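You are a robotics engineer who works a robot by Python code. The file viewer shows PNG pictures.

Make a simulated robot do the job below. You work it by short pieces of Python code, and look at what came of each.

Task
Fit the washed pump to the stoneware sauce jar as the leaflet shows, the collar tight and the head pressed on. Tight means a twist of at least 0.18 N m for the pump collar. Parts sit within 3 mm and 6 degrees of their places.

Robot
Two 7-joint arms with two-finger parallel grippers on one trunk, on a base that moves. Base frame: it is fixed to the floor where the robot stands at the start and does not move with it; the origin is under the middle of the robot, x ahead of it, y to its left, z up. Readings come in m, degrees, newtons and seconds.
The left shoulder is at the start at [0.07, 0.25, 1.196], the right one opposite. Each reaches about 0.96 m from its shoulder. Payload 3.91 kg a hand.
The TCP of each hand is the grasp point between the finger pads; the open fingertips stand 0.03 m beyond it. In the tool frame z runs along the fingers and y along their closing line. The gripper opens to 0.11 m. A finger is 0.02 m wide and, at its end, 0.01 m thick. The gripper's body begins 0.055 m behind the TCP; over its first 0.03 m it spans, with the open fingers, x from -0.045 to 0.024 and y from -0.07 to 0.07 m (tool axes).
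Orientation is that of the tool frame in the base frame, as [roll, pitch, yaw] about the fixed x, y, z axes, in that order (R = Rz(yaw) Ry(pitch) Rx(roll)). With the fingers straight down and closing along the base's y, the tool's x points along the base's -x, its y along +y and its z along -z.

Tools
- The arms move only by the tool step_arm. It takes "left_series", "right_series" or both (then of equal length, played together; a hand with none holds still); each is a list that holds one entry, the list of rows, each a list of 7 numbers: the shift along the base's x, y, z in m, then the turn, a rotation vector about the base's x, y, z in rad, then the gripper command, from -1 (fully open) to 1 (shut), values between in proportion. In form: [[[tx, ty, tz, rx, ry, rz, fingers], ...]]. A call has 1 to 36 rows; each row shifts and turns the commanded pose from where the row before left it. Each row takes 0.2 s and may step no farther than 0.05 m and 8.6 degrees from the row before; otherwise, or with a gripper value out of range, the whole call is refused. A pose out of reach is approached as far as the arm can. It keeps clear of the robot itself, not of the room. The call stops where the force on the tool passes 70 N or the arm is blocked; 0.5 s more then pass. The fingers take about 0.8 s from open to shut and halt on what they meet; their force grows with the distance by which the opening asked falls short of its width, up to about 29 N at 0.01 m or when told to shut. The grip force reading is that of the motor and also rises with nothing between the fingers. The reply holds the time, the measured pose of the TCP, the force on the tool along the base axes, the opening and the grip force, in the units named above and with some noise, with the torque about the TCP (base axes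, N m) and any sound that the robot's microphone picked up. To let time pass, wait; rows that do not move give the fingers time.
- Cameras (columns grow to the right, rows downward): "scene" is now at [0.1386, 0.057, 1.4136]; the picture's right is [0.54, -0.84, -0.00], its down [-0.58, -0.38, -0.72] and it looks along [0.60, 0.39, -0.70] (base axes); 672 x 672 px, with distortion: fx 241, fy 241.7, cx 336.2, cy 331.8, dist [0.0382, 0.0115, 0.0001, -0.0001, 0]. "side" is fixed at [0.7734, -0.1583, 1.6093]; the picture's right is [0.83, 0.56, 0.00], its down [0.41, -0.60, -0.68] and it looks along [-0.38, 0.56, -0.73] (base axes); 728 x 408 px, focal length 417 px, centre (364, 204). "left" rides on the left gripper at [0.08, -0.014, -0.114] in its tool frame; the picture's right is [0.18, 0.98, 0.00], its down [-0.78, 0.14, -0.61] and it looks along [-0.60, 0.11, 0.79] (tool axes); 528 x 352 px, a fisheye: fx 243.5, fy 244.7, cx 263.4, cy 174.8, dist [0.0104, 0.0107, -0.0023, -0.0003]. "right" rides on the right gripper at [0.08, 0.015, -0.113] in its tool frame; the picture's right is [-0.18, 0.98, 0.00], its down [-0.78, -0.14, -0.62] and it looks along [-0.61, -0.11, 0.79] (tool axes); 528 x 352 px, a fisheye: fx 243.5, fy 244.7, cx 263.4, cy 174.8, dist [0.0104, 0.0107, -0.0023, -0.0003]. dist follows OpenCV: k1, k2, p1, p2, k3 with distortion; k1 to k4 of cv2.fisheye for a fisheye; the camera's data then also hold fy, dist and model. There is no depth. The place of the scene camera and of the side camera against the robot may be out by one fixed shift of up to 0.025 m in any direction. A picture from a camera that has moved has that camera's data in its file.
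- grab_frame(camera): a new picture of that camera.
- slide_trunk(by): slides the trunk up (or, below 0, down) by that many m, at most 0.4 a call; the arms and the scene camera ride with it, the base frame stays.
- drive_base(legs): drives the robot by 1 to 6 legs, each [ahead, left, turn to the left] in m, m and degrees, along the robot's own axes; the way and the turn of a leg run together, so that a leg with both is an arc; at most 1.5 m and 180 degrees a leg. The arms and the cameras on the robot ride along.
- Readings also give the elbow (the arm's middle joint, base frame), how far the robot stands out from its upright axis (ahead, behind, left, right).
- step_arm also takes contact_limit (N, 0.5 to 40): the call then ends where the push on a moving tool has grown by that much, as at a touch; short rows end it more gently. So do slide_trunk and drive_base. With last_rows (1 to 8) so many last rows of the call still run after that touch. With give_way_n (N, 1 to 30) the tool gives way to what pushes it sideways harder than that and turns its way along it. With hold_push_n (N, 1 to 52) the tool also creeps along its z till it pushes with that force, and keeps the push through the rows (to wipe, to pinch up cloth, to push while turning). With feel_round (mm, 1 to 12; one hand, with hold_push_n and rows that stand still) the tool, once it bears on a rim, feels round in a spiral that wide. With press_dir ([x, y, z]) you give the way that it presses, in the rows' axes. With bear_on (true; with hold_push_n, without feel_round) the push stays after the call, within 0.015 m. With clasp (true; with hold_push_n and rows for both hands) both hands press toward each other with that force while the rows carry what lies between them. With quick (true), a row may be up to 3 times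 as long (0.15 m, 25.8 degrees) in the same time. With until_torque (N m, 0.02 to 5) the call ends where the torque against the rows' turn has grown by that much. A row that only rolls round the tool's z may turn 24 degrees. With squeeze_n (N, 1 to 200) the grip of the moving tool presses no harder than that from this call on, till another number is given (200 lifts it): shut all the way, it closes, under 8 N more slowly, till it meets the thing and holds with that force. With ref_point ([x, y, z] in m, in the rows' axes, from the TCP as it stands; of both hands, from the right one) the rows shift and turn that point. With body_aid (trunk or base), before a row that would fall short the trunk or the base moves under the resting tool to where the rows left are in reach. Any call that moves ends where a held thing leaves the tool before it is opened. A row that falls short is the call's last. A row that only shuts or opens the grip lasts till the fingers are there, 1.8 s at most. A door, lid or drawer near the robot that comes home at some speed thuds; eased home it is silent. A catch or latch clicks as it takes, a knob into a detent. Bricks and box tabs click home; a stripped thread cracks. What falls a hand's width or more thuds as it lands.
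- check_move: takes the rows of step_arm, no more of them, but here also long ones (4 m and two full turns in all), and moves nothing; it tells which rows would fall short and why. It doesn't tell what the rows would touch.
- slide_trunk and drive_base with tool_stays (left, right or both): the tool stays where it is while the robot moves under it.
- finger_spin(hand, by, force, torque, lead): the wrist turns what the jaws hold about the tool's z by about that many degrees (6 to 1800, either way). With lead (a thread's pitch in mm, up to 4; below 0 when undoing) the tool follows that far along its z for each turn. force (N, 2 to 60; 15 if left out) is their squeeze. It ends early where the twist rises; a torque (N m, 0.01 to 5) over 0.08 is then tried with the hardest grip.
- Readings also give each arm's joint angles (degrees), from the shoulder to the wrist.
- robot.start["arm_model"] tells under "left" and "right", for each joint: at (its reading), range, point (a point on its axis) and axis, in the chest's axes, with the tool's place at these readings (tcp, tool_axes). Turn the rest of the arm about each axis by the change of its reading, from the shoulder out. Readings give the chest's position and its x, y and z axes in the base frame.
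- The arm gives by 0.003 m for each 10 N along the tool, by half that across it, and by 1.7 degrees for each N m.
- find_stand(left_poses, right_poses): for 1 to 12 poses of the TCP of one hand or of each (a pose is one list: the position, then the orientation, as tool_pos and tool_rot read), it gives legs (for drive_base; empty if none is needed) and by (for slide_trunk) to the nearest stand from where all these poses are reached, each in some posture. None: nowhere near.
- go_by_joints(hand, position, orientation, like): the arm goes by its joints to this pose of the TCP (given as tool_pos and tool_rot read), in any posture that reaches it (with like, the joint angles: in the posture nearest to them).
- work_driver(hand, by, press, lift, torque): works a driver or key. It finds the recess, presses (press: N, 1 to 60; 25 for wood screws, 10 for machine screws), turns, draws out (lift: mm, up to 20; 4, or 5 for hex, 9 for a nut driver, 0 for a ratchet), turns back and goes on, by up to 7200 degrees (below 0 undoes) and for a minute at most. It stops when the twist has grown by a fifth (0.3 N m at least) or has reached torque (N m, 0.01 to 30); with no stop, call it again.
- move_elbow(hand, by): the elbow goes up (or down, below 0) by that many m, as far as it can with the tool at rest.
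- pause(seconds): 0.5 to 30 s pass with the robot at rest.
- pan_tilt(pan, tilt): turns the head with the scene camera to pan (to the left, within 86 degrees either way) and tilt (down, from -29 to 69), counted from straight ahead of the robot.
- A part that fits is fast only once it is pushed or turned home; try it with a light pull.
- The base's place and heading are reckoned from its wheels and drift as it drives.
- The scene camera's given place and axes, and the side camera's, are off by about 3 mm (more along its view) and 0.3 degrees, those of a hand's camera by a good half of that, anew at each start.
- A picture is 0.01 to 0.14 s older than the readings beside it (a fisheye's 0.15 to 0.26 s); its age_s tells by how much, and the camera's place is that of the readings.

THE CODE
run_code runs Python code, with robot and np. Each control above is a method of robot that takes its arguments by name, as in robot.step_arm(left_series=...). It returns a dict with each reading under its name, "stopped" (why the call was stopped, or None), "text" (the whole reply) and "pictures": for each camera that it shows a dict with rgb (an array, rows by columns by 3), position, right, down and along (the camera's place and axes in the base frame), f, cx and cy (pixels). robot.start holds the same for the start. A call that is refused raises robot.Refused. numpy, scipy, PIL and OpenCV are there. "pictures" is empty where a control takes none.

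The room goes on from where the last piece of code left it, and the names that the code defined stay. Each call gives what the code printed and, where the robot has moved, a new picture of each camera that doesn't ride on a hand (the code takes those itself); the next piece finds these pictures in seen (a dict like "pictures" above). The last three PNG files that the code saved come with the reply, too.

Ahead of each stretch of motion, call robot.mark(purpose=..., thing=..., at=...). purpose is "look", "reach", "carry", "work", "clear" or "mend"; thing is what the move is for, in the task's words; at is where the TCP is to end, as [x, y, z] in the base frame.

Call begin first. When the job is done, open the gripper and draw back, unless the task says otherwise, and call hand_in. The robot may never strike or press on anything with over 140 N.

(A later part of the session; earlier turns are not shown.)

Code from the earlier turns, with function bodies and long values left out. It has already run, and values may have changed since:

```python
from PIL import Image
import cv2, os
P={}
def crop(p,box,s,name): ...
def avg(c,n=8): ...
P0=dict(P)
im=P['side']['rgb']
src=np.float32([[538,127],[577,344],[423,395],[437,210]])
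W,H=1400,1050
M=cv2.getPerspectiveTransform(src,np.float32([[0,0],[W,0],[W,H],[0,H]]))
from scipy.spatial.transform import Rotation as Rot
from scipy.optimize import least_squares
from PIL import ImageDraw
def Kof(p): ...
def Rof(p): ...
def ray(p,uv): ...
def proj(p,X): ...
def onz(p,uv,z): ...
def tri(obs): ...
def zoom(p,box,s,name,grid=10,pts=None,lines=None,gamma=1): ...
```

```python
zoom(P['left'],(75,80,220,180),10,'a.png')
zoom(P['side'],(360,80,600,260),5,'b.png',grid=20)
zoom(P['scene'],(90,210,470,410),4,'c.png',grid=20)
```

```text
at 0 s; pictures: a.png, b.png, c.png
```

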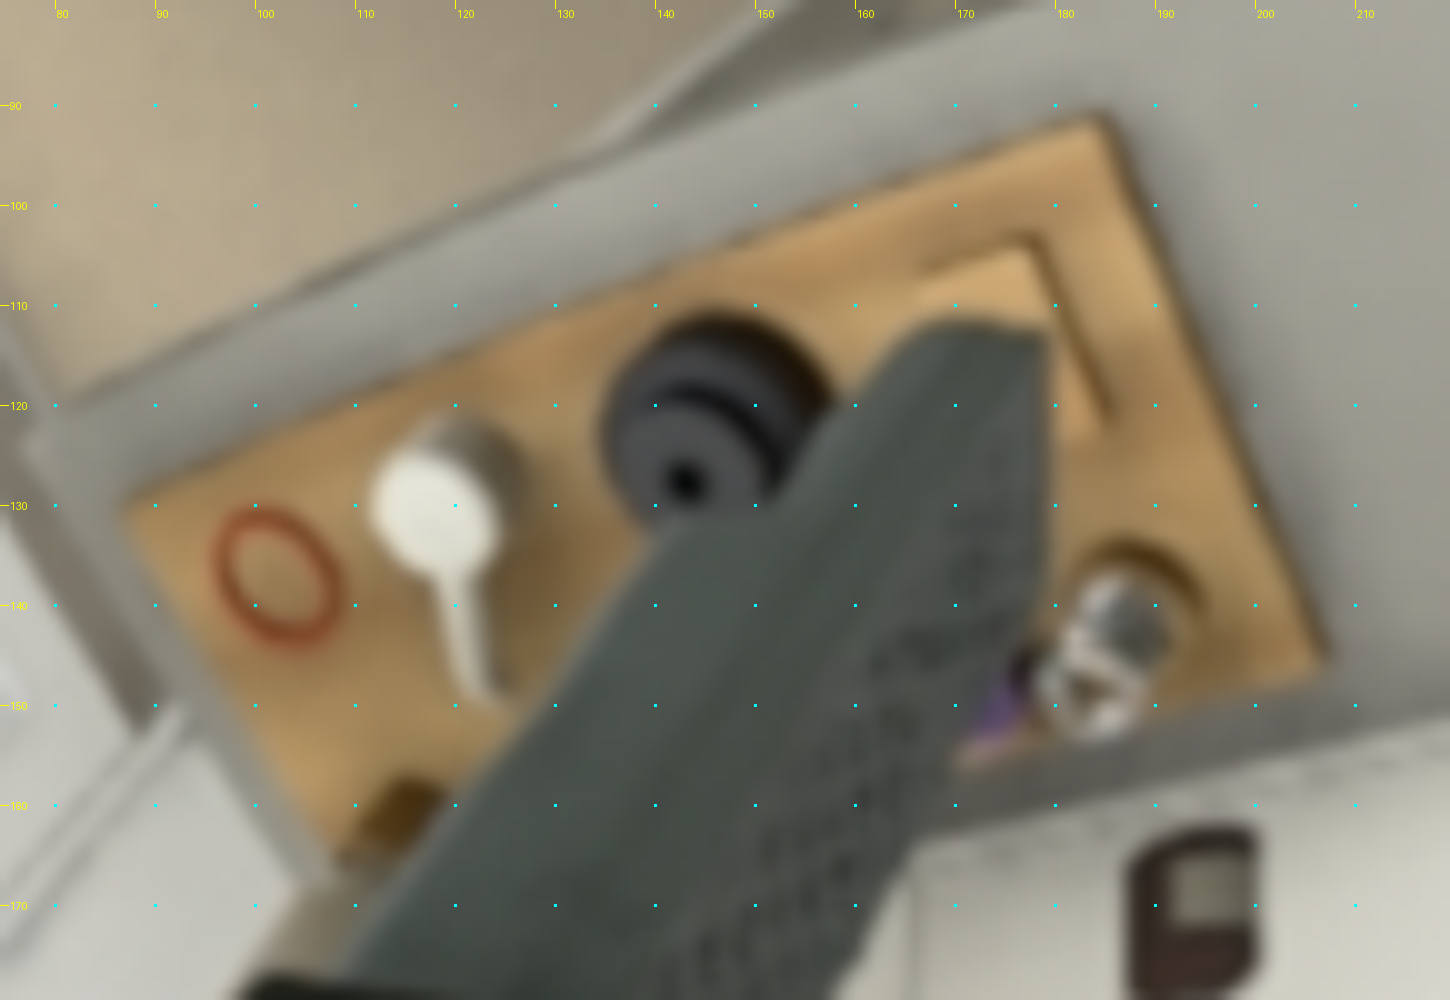

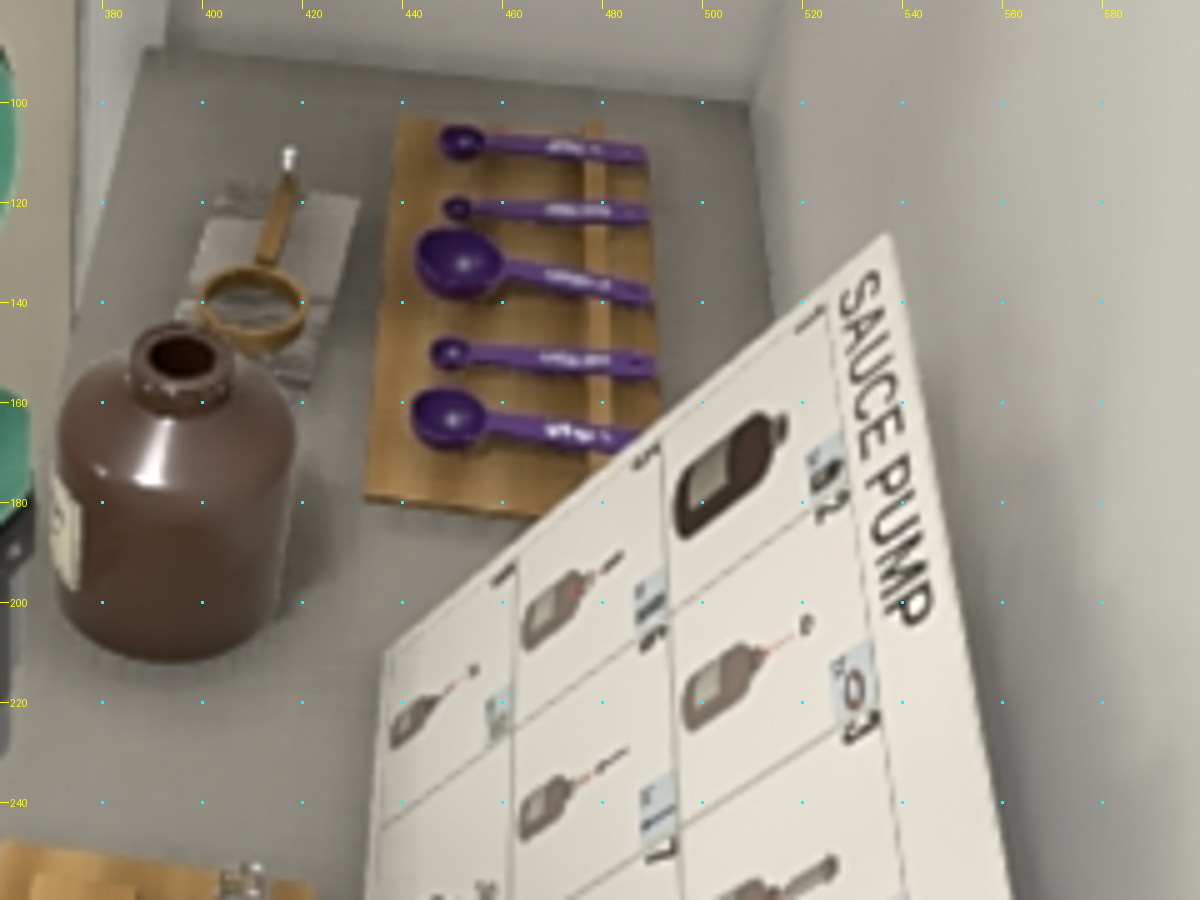

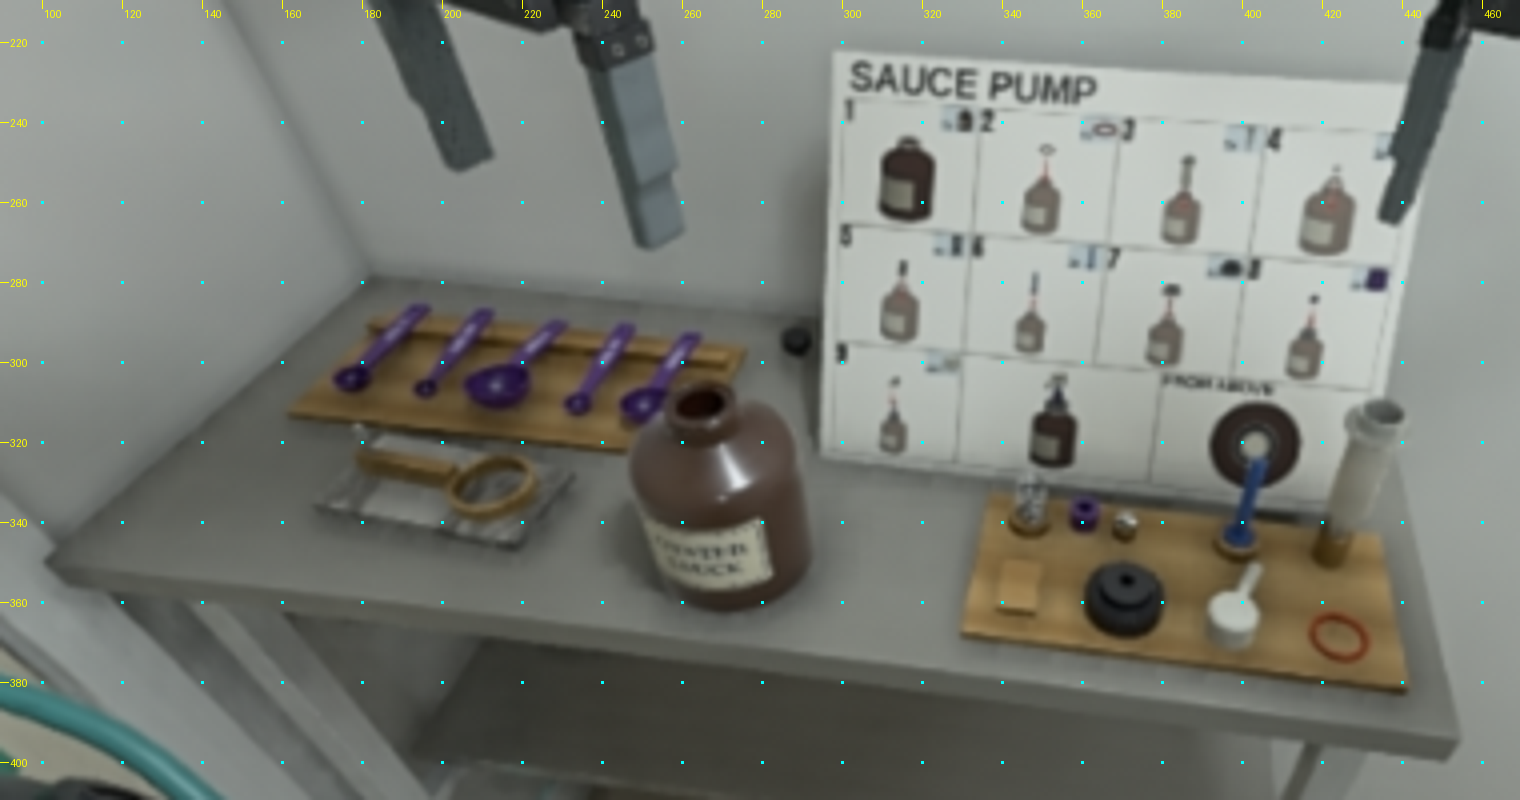

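```python
F={
'ring':dict(right=(271.9,66.5),side=(352.3,363.1),scene=(424.2,368.8),left=(102.4,137.1)),
'head':dict(right=(305.3,44.5),side=(356.3,319.1),scene=(398,362.2),left=(118,131)),
'collar':dict(right=(344.1,30.4),side=(368.6,285.1),scene=(371.2,354.5),left=(143.1,127.8)),
'purple':dict(right=(374.9,57.4),side=(408.5,279.5),scene=(360.8,336.2)),
'ball':dict(right=(359.5,61.4),side=(403.8,293.3),scene=(370.9,340.4)),
'spring':dict(right=(396.1,47.9),side=(408.5,255.4),scene=(347.2,330.4),left=(183.7,148.8)),
'piston':dict(right=(332,94.5),side=(401.5,313.3),scene=(404.2,325.4)),
'barrel':dict(right=(301.8,128.5),side=(399,335.4),scene=(435.4,312.4)),
'FR':dict(right=(244,64.8),side=(329.3,383.5),scene=(442,381.8),left=(86.5,130.7)),
'BR':dict(right=(283,118.3),side=(409,398.5),scene=(434.7,343.1)),
'BL':dict(right=(405.8,50.5),side=(423,256.4),scene=(336.8,333),left=(207,146.3)),
'FL':dict(side=(359.6,247.3),scene=(329.7,367.5),left=(184.5,91.5)),
'jar':dict(left=(278.3,121),side=(395.9,150.9),scene=(264.5,310.6)),
'lfBL':dict(left=(271.5,140.5),scene=(294.5,323.7),side=(436.3,209.5),right=(457,34.5)),
'lfTL':dict(side=(537.2,126),scene=(297.8,222.3)),
'spoon':dict(left=(395.7,130.2),side=(451.3,131.5),scene=(213.5,305)),
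}
names=list(F); cams=['scene','side','left','right']
def adj(p,dx,dr):
    q=dict(p); R=Rot.from_rotvec(dr).as_matrix()
    q['position']=p['position']+dx
    for k in ['right','down','along']: q[k]=R@p[k]
    return q
X0=np.array([tri([(P0[c],uv) for c,uv in F[n].items()])[0] for n in names])
def unpack(x):
    C={}
    for i,c in enumerate(cams):
        sh=x[24:27] if c=='scene' else x[27:30] if c=='side' else 0
        C[c]=adj(P0[c],x[6*i:6*i+3]+sh,x[6*i+3:6*i+6])
    return C,x[30:].reshape(-1,3)
def res(x):
    C,X=unpack(x); r=[]
    for n,Xi in zip(names,X):
        s=0.3 if n in('ring','head','collar','purple','barrel','jar') else 0.7
        for c,uv in F[n].items(): r+=list((proj(C[c],Xi)-uv)/s)
    for i,c in enumerate(cams):
        k=1 if i<2 else .6
        r+=list(x[6*i:6*i+3]/(0.002*k))+list(x[6*i+3:6*i+6]/np.radians(0.25*k))
    r+=list(x[24:30]/0.015)
    return np.array(r)
s=least_squares(res,np.r_[np.zeros(30),X0.ravel()])
np.set_printoptions(precision=4,suppress=True,linewidth=150)
print(s.cost); print(s.x[:24].reshape(4,6),s.x[24:30])
C0,X=unpack(s.x); X=dict(zip(names,X))
cov=np.linalg.inv(s.jac.T@s.jac); sd=np.sqrt(np.diag(cov))[30:].reshape(-1,3)
for n,e in zip(names,sd): print(n,X[n],e,{c:np.round(proj(C0[c],X[n])-uv,1) for c,uv in F[n].items()})
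```

```text
6.616827067622545
[[ 0.      0.0001 -0.0001 -0.0042  0.0006  0.0021]
 [ 0.      0.0001 -0.0001 -0.0002 -0.0009 -0.0027]
 [-0.0001  0.     -0.0008  0.0021  0.0011 -0.0002]
 [ 0.0001 -0.0001  0.0009  0.0007 -0.0002  0.0002]] [ 0.0023  0.0051 -0.0082  0.0005  0.008  -0.0076]
ring [0.5955 0.0788 0.8908] [0.0018 0.0015 0.0032] {'right': array([-0.1, -0. ]), 'side': array([ 0. , -0.1]), 'scene': array([ 0.1, -0. ]), 'left': array([0.1, 0. ])}
head [0.5606 0.1415 0.9113] [0.0016 0.0013 0.003 ] {'right': array([0., 0.]), 'side': array([-0., -0.]), 'scene': array([0. , 0.1]), 'left': array([0., 0.])}
collar [0.5415 0.21   0.917 ] [0.0015 0.0012 0.0029] {'right': array([-0. ,  0.1]), 'side': array([-0., -0.]), 'scene': array([ 0.1, -0.1]), 'left': array([ 0. , -0.2])}
purple [0.5954 0.27   0.9062] [0.0017 0.0014 0.0031] {'right': array([0. , 0.1]), 'side': array([ 0. , -0.1]), 'scene': array([0.1, 0.1])}
ball [0.6022 0.2407 0.9011] [0.002  0.0018 0.0038] {'right': array([-0.1, -0.1]), 'side': array([-0. ,  0.1]), 'scene': array([-0.1, -0.3])}
spring [0.5737 0.3039 0.9284] [0.0018 0.0016 0.0031] {'right': array([ 0.6, -0.2]), 'side': array([-0.1,  0.5]), 'scene': array([0.1, 0.3]), 'left': array([-0.2,  0.2])}
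piston [0.6354 0.167  0.9711] [0.002  0.0015 0.0032] {'right': array([-0.1, -0.1]), 'side': array([0.1, 0. ]), 'scene': array([-0.1, -0.2])}
barrel [0.6618 0.1079 1.0232] [0.002  0.0014 0.0025] {'right': array([0., 0.]), 'side': array([-0.,  0.]), 'scene': array([-0.,  0.])}
FR [0.5831 0.0296 0.8888] [0.0019 0.0018 0.0036] {'right': array([-0.1, -0.2]), 'side': array([-0. ,  0.2]), 'scene': array([-0.1, -0.5]), 'left': array([ 0. , -0.1])}
BR [0.7049 0.0838 0.8881] [0.0025 0.0018 0.0038] {'right': array([0. , 0.2]), 'side': array([-0., -0.]), 'scene': array([-0. ,  0.2])}
BL [0.587  0.3475 0.8864] [0.0019 0.0017 0.0035] {'right': array([-0.2, -0.3]), 'side': array([-0.2,  0.2]), 'scene': array([ 0.1, -0.3]), 'left': array([0.3, 0.3])}
FL [0.4643 0.2922 0.8873] [0.0016 0.0016 0.0034] {'side': array([0. , 0.2]), 'scene': array([-0.4, -0.2]), 'left': array([-0.2, -0.1])}
jar [0.4392 0.4694 1.0197] [0.0014 0.0016 0.0025] {'left': array([-0.1, -0. ]), 'side': array([0.1, 0. ]), 'scene': array([-0.1, -0.1])}
lfBL [0.549  0.4848 0.8838] [0.0019 0.0023 0.0036] {'left': array([-0.2, -0.1]), 'scene': array([0. , 0.1]), 'side': array([0.3, 0.3]), 'right': array([ 0.5, -0.2])}
lfTL [0.6864 0.5469 1.141 ] [0.0025 0.0033 0.0028] {'side': array([ 0.1, -0.2]), 'scene': array([0.2, 0.3])}
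spoon [0.4551 0.7472 0.9052] [0.002  0.0045 0.0045] {'left': array([0. , 0.4]), 'side': array([-0.1, -0.2]), 'scene': array([0.1, 0.5])}
at 0 s; pictures: none, as the robot has not moved
```

```python
def circ(c,r,n=60,z=None):
    t=np.linspace(0,2*np.pi,n); c=np.array(c,float)
    return np.c_[c[0]+r*np.cos(t),c[1]+r*np.sin(t),np.full(n,c[2] if z is None else z)]
def rad(p,c,uvs,z=None):
    z=c[2] if z is None else z
    return [round(1000*np.linalg.norm(onz(p,uv,z)[:2]-c[:2]),1) for uv in uvs]
R_=lambda x,y:(235+x/8-.5,y/8-.5); S_=lambda x,y:(322+x/8-.5,240+y/8-.5); N_=lambda x,y:(322+x/11-.5,300+y/11-.5)
print('ring',rad(C0['right'],X['ring'],[R_(216,536),R_(384,536),R_(238,536),R_(362,536)]),rad(C0['side'],X['ring'],[S_(156,989),S_(337,989),S_(178,989),S_(313,989)]))
print('head',rad(C0['right'],X['head'],[R_(493,360),R_(639,360),R_(598,598)]))
print('collar top',rad(C0['right'],X['collar'],[R_(793,247),R_(877,330),R_(853,247)]),rad(C0['side'],X['collar'],[S_(265,410),S_(488,410)],z=0.905),rad(C0['side'],X['collar'],[S_(355,365),S_(399,365)]))
print('purple',rad(C0['side'],X['purple'],[S_(651,320),S_(741,320),S_(676,320),S_(717,320)]))
print('ball',rad(C0['side'],X['ball'],[S_(626,430),S_(690,430)]))
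print('piston',rad(C0['side'],X['piston'],[S_(616,590),S_(664,590)]))
print('barrel',rad(C0['side'],X['barrel'],[S_(552,767),S_(688,767),S_(541,767),S_(698,767)]),rad(C0['side'],X['barrel'],[S_(503,795),S_(728,795)],z=1.012))
print('jar',rad(C0['left'],X['jar'],[(268,121),(288.6,121),(278.3,111.7),(278.3,130.3),(264,121),(294,121)]),rad(C0['side'],X['jar'],[(389.2,151),(402.6,151),(385.5,151),(406.4,151)]))
zb=0.8875
def model():
    L=[]
    L+=[circ(X['ring'],.019),circ(X['ring'],.0143)]
    L+=[circ(X['head'],.016),circ(X['head'],.016,z=zb)]
    L+=[circ(X['collar'],.018),circ(X['collar'],.027,z=.908),circ(X['collar'],.027,z=zb)]
    L+=[circ(X['purple'],.011),circ(X['purple'],.011,z=zb)]
    L+=[circ(X['ball'],.008),circ(X['ball'],.009,z=zb)]
    L+=[circ(X['spring'],.010),circ(X['spring'],.015,z=zb)]
    L+=[circ(X['piston'],.005),circ(X['piston'],.012,z=.9),circ(X['piston'],.016,z=zb)]
    L+=[circ(X['barrel'],.014),circ(X['barrel'],.021,z=1.012),circ(X['barrel'],.014,z=.94),circ(X['barrel'],.011,z=zb)]
    L+=[circ(X['jar'],.015),circ(X['jar'],.023),circ(X['jar'],.055,z=.98),circ(X['jar'],.055,z=.881)]
    return L
for c,box,sc,nm in [('right',(235,0,415,145),8,'a.png'),('side',(322,130,432,405),6,'b.png'),('scene',(235,295,452,390),8,'c.png')]:
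    zoom(P0[c],box,sc,nm,grid=0,lines=[proj(C0[c],l) for l in model()])
```

```text
ring [np.float64(18.7), np.float64(19.5), np.float64(13.7), np.float64(14.5)] [np.float64(19.5), np.float64(19.4), np.float64(14.7), np.float64(14.3)]
head [np.float64(15.7), np.float64(15.7), np.float64(54.2)]
collar top [np.float64(18.4), np.float64(18.0), np.float64(5.3)] [np.float64(27.1), np.float64(27.2)] [np.float64(5.1), np.float64(5.3)]
purple [np.float64(11.0), np.float64(10.9), np.float64(4.9), np.float64(5.1)]
ball [np.float64(7.7), np.float64(7.7)]
piston [np.float64(5.1), np.float64(4.9)]
barrel [np.float64(12.4), np.float64(12.5), np.float64(14.4), np.float64(14.4)] [np.float64(21.0), np.float64(20.8)]
jar [np.float64(14.9), np.float64(15.2), np.float64(14.7), np.float64(15.4), np.float64(20.8), np.float64(23.2)] [np.float64(14.7), np.float64(14.4), np.float64(22.7), np.float64(22.6)]
at 0 s; pictures: a.png, b.png, c.png
```

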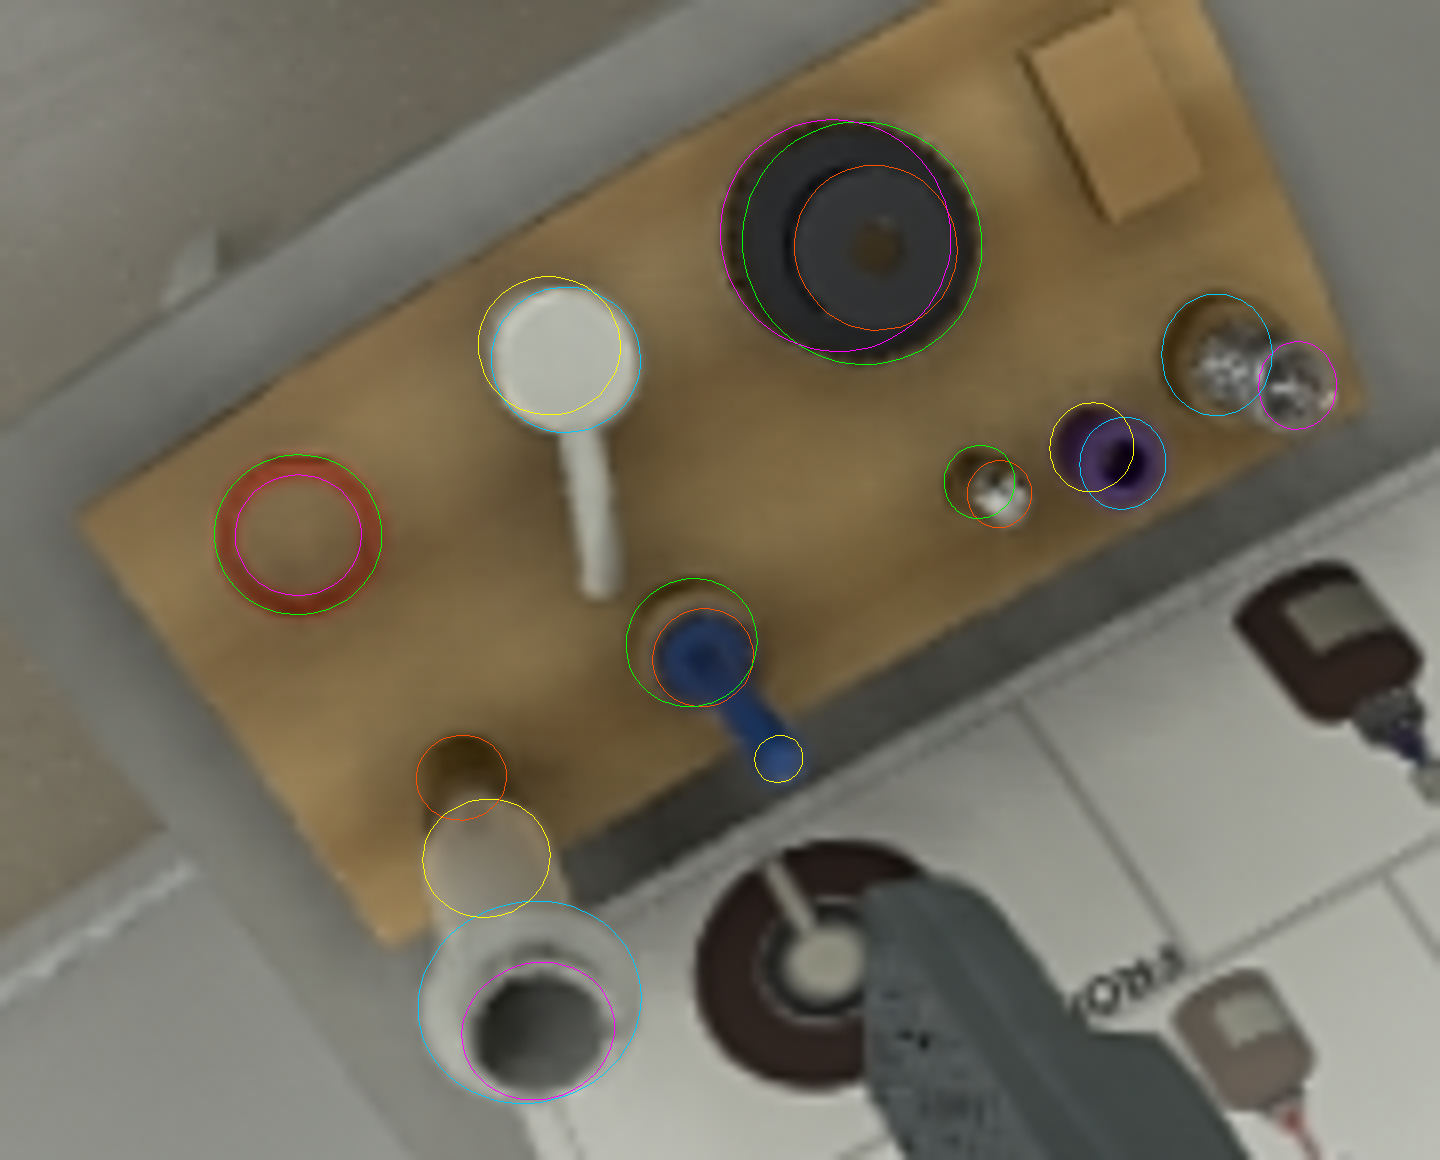

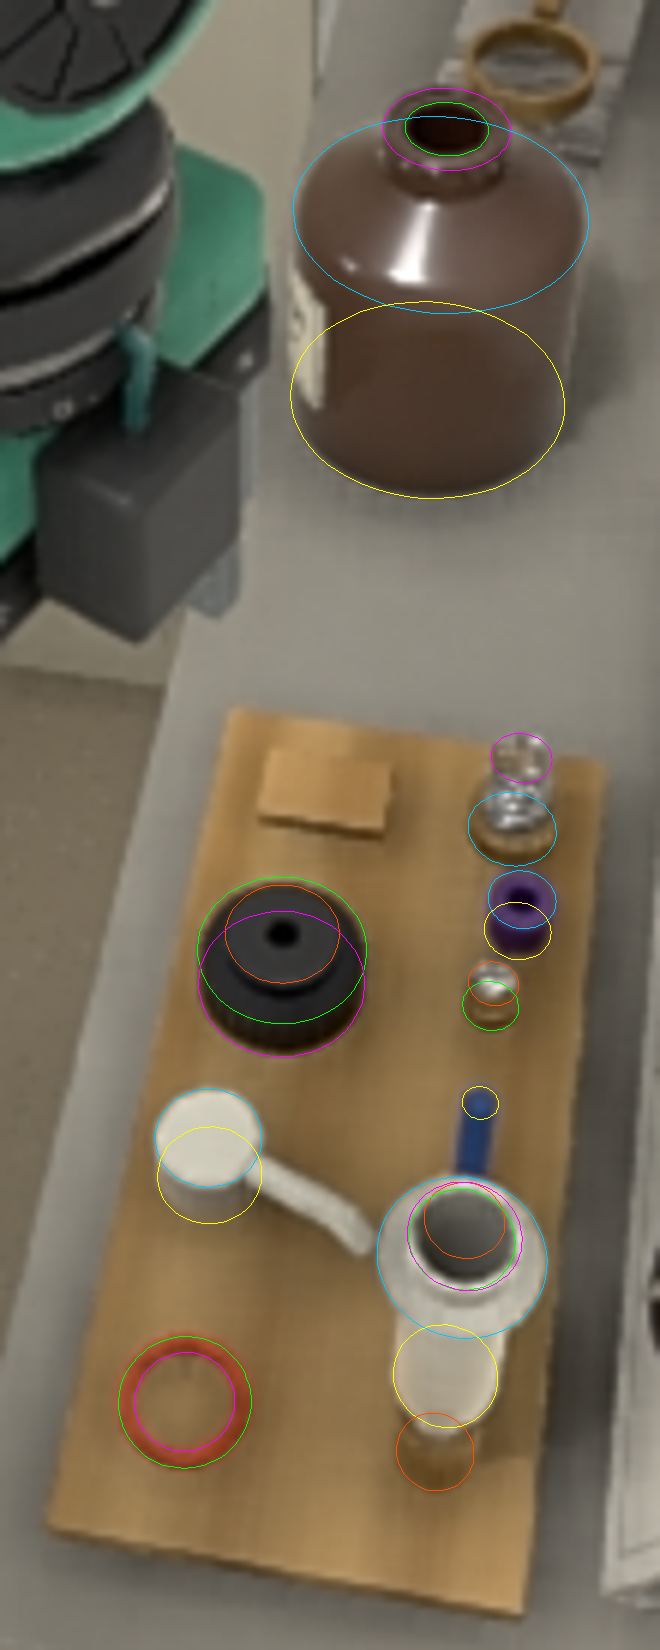

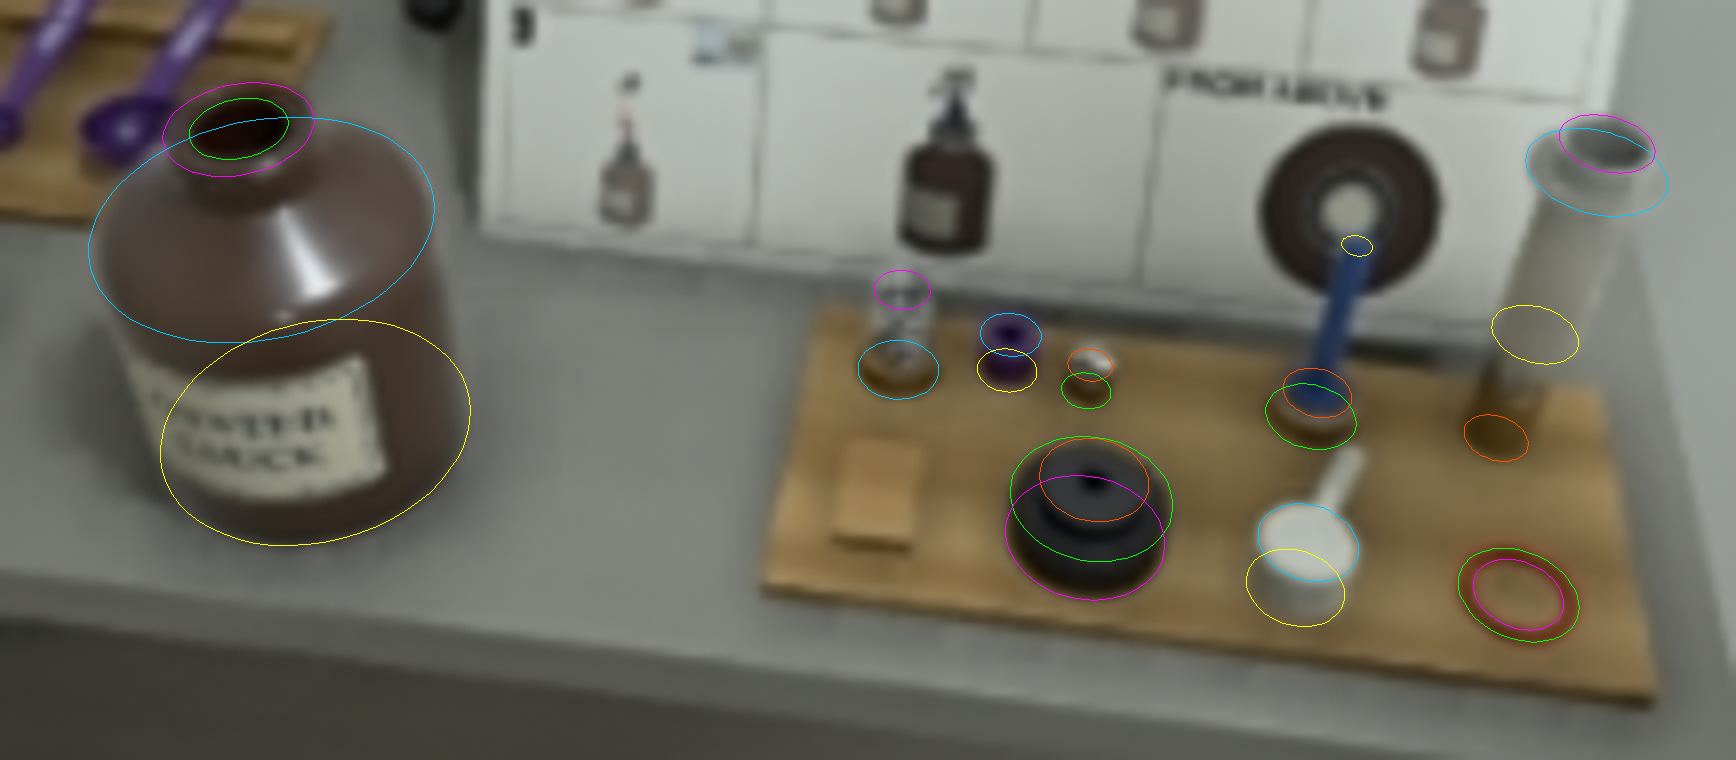

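```python
def Rt(rpy): return Rot.from_euler('xyz',rpy,degrees=True).as_matrix()
st=robot.start
def toolpts(st,h,pts): return np.array(st[h+'_tool_pos'])+np.array(pts)@Rt(st[h+'_tool_rot']).T
def rect(x0,x1,y0,y1,z,n=10):
    c=np.array([[x0,y0,z],[x1,y0,z],[x1,y1,z],[x0,y1,z],[x0,y0,z]])
    return np.vstack([np.linspace(c[i],c[i+1],n) for i in range(4)])
G=[rect(-.045,.024,-.07,.07,-.055),rect(-.045,.024,-.07,.07,-.085),rect(-.01,.01,.055,.065,.03),rect(-.01,.01,-.065,-.055,.03),np.linspace([0,0,.03],[0,0,-.2],10)]
zoom(P0['side'],(240,120,390,320),6,'a.png',grid=0,lines=[proj(C0['side'],toolpts(st,'right',g)) for g in G],gamma=.8)
a=zoom(P0['scene'],(85,90,275,285),5,None,grid=0,lines=[proj(C0['scene'],toolpts(st,'left',g)) for g in G],gamma=.8)
b=zoom(P0['scene'],(420,100,610,295),5,None,grid=0,lines=[proj(C0['scene'],toolpts(st,'right',g)) for g in G],gamma=.8)
def hcat(ims,name):
    im=Image.new('RGB',(sum(i.width for i in ims),max(i.height for i in ims))); x=0
    for i in ims: im.paste(i,(x,0)); x+=i.width
    im.save(name)
hcat([a,b],'b.png')
zoom(P0['side'],(305,0,405,90),10,'c.png',grid=0,lines=[proj(C0['side'],toolpts(st,'left',g)) for g in G],gamma=.8)
```

```text
at 0 s; pictures: a.png, b.png, c.png
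```

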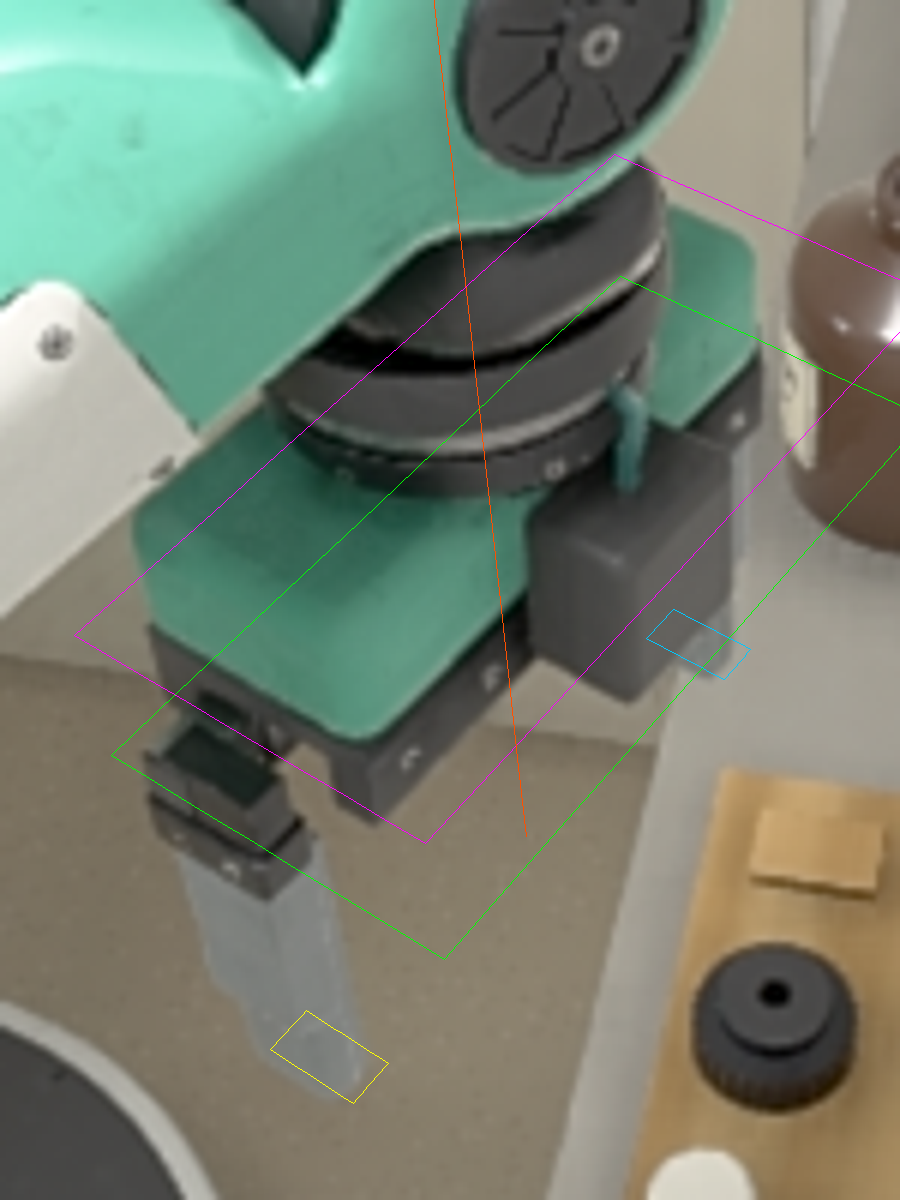

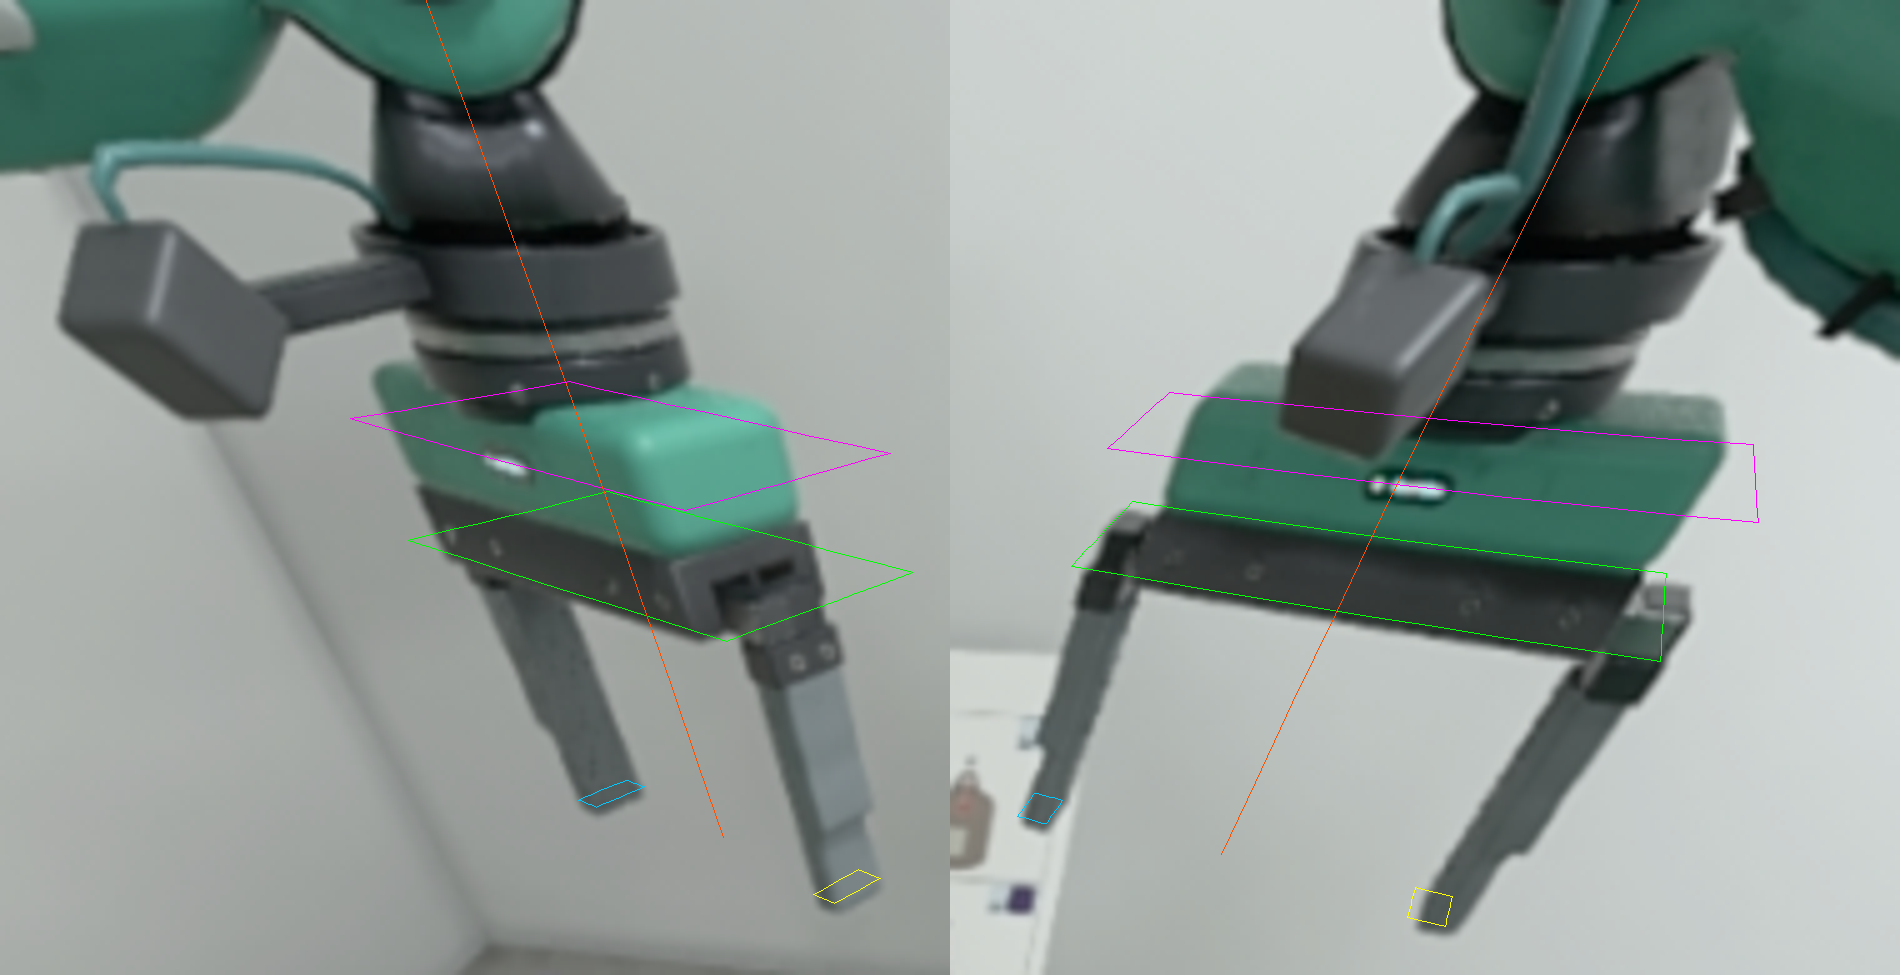

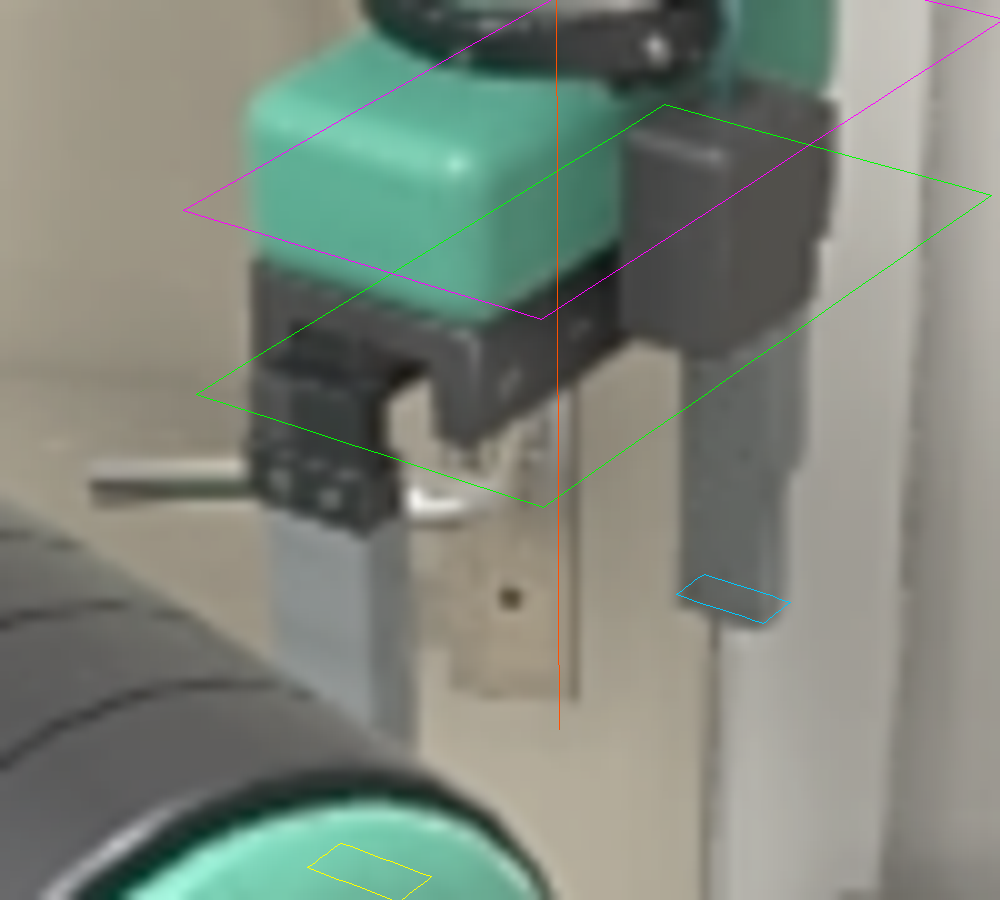

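```python
def ontool(p,st,h,uv,ax,val):
    R=Rt(st[h+'_tool_rot']); o=R.T@(p['position']-st[h+'_tool_pos']); d=R.T@ray(p,uv)
    return o+d*(val-o[ax])/d[ax]
for q in [(607,568),(728,452),(625,702)]: print(ontool(C0['side'],st,'right',(240+q[0]/6-.5,120+q[1]/6-.5),0,-.045))
for q in [(722,155),(835,100),(715,357)]: print(ontool(C0['side'],st,'left',(305+q[0]/10-.5,q[1]/10-.5),0,-.045))

from scipy.interpolate import BSpline
RD=np.diag([-1.,1,-1])
def Rz(th): return Rot.from_euler('z',th,degrees=True).as_matrix()
def Rdown(th): return Rz(th)@RD
def gcmd(w): return float(np.clip(1-2*w/0.11,-1,1))
def yaw_of(R):
    M=R@RD.T; return np.degrees(np.arctan2(M[1,0],M[0,0]))
def rounded(pts,rad):
    pts=[np.array(p,float) for p in pts]; out=[pts[0]]
    for i in range(1,len(pts)-1):
        a,b,c=pts[i-1],pts[i],pts[i+1]; r=rad[i-1] if np.ndim(rad) else rad
        la,lc=np.linalg.norm(a-b),np.linalg.norm(c-b)
        ra=min(r,la*(1 if i==1 else .5)); rc=min(r,lc*(1 if i==len(pts)-2 else .5))
        p0=b+(a-b)/la*ra; p2=b+(c-b)/lc*rc
        out+=list(np.linspace(out[-1],p0,20)[1:])
        for t in np.linspace(0,1,30)[1:]: out.append((1-t)**2*p0+2*t*(1-t)*b+t*t*p2)
    out+=list(np.linspace(out[-1],pts[-1],20)[1:])
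    return np.array(out)
def sstep(u): u=np.clip(u,0,1); return u*u*(3-2*u)
def plan(p0,R0,wps,dth=0,R1=None,g0=-1,g1=None,n=None,v=0.16,rad=0.05,turn=(0,1),gw=(0,1)):
    """rows along a rounded path; dth: turn about the vertical; R1: exact final orientation"""
    path=rounded([p0]+list(wps),rad); s=np.r_[0,np.cumsum(np.linalg.norm(np.diff(path,axis=0),axis=1)+1e-12)]
    if n is None: n=int(max(3,np.ceil(s[-1]/v/0.2)+2,np.ceil(abs(dth)*1.5/8.0/(turn[1]-turn[0]))))
    n=min(n,36)
    u=np.arange(n+1)/n; ss=sstep(u)*s[-1]
    Pp=np.c_[[np.interp(ss,s,path[:,k]) for k in range(3)]].T
    a=sstep((u-turn[0])/(turn[1]-turn[0]))
    e=np.zeros(3) if R1 is None else Rot.from_matrix(R1@(Rz(dth)@R0).T).as_rotvec()
    Rs=[Rot.from_rotvec(e*k).as_matrix()@Rz(dth*k)@R0 for k in a]
    g1=g0 if g1 is None else g1
    gs=g0+(g1-g0)*np.clip((u-gw[0])/(gw[1]-gw[0]),0,1)
    rows=[[*map(float,Pp[i+1]-Pp[i]),*map(float,Rot.from_matrix(Rs[i+1]@Rs[i].T).as_rotvec()),float(gs[i+1])] for i in range(n)]
    return rows,Pp
S=robot.start
def pose(h='left'): return np.array(S[h+'_tool_pos']),Rt(S[h+'_tool_rot'])
hov=np.array([X['ring'][0],X['ring'][1],0.968])
pl,Rl=pose('left'); pr,Rr=pose('right')
rowsL,PL=plan(pl,Rl,[[0.555,0.10,1.12],hov],dth=-16,R1=Rdown(-16),g0=-1,g1=gcmd(0.056),n=22,rad=0.12,gw=(.3,.8))
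rowsR,PR=plan(pr,Rr,[[0.47,-0.33,1.22]],n=14)
rowsR+= [[0,0,0,0,0,0,-1]]*(len(rowsL)-len(rowsR))
print(PL)
print(robot.check_move(left_series=[rowsL],right_series=[rowsR])['text'])
```

```text
[-0.045  -0.0251 -0.1023]
[-0.045   0.0065 -0.0999]
[-0.045  -0.0227 -0.0681]
[-0.045  -0.0196 -0.0926]
[-0.045   0.0146 -0.0897]
[-0.045  -0.0203 -0.0602]
[[0.3715 0.434  1.2311]
 [0.373  0.4313 1.2302]
 [0.3773 0.4235 1.2276]
 [0.384  0.4112 1.2235]
 [0.393  0.3948 1.2181]
 [0.404  0.3749 1.2114]
 [0.4166 0.3519 1.2038]
 [0.4306 0.3264 1.1953]
 [0.4457 0.2989 1.1861]
 [0.4617 0.2698 1.1765]
 [0.4782 0.2397 1.1665]
 [0.495  0.2092 1.1563]
 [0.5118 0.1791 1.1448]
 [0.5283 0.1517 1.1288]
 [0.5435 0.1286 1.1083]
 [0.5569 0.1107 1.0845]
 [0.568  0.0981 1.0593]
 [0.5768 0.0899 1.0348]
 [0.5836 0.0851 1.0126]
 [0.5886 0.0824 0.994 ]
 [0.5923 0.0805 0.9799]
 [0.5947 0.0793 0.9711]
 [0.5955 0.0788 0.968 ]]
left hand would fall short: row 15, 16, 17, 18, 19, 20, 22 (row 15: joint 1, 2 at its end (1 is at the shoulder); short by 0.02 m and 1.0 degrees; another posture of the arm reaches the last pose; with body_aid the robot looks for a place from which the rows are in reach)
at 0 s; pictures: scene, side
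```

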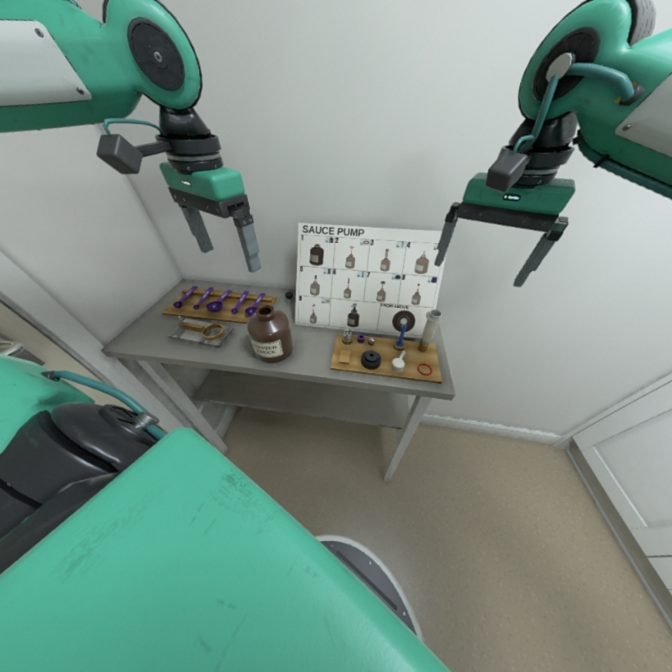

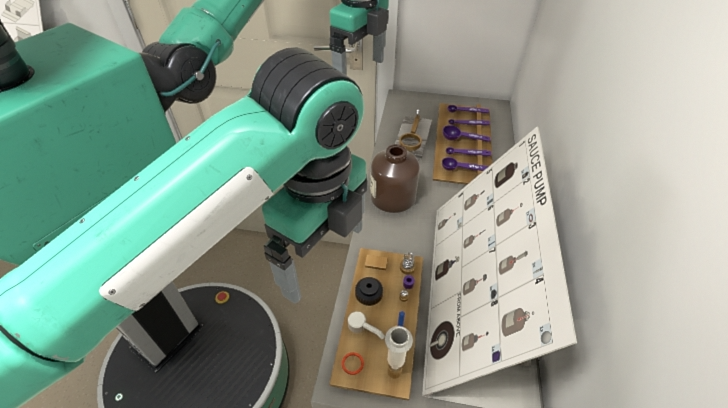

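```python
AM=robot.start['arm_model']
def fk(h,q,Sx=None,dz=0):
    Sx=Sx or S; m=AM[h]; R=np.eye(3); t=np.zeros(3); pts=[]
    for i in range(7):
        a=np.array(m['axis'][i]); a=a/np.linalg.norm(a); p=np.array(m['point'][i])
        pts.append(R@p+t)
        Ri=Rot.from_rotvec(a*np.radians(q[i]-m['at'][i])).as_matrix()
        t=R@(p-Ri@p)+t; R=R@Ri
    pts.append(R@np.array(m['tcp'])+t)
    Rc=np.array(Sx['chest axes']).T; pc=np.array(Sx['chest position'])+[0,0,dz]
    return np.array(pts)@Rc.T+pc, Rc@R@np.array(m['tool_axes']).T
def ik(h,p,R,q0,dz=0,w=0.002,qref=None):
    rg=np.array(AM[h]['range']); mid=rg.mean(1); half=(rg[:,1]-rg[:,0])/2
    def f(q):
        pts,Rq=fk(h,q,dz=dz)
        reg=w*((q-mid)/half)**3 if qref is None else w*(q-qref)/100
        return np.r_[(pts[-1]-p),0.2*Rot.from_matrix(Rq@R.T).as_rotvec(),reg]
    s=least_squares(f,np.clip(q0,rg[:,0]+1,rg[:,1]-1),bounds=(rg[:,0],rg[:,1]))
    return s.x,np.linalg.norm(s.fun[:6])
print(fk('left',S['left_joint angles'])[0][[3,7]])
rng=np.random.default_rng(0); rg=np.array(AM['left']['range'])
sols=[]
for k in range(30):
    q,e=ik('left',hov,Rdown(-16),rng.uniform(rg[:,0],rg[:,1]))
    if e<1e-3 and not any(np.abs(q-s).max()<8 for s in sols): sols.append(q); print(q.round(0),fk('left',q)[0][3])
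```

```text
[[0.0514 0.6144 1.3587]
 [0.3675 0.4312 1.2329]]
[  95.   26. -102.   94.  -87.   80. -129.] [0.4363 0.4077 1.2201]
[ 92.  26. -99.  94.  92. -82.  51.] [0.4361 0.4097 1.207 ]
at 0 s; pictures: none, as the robot has not moved
```

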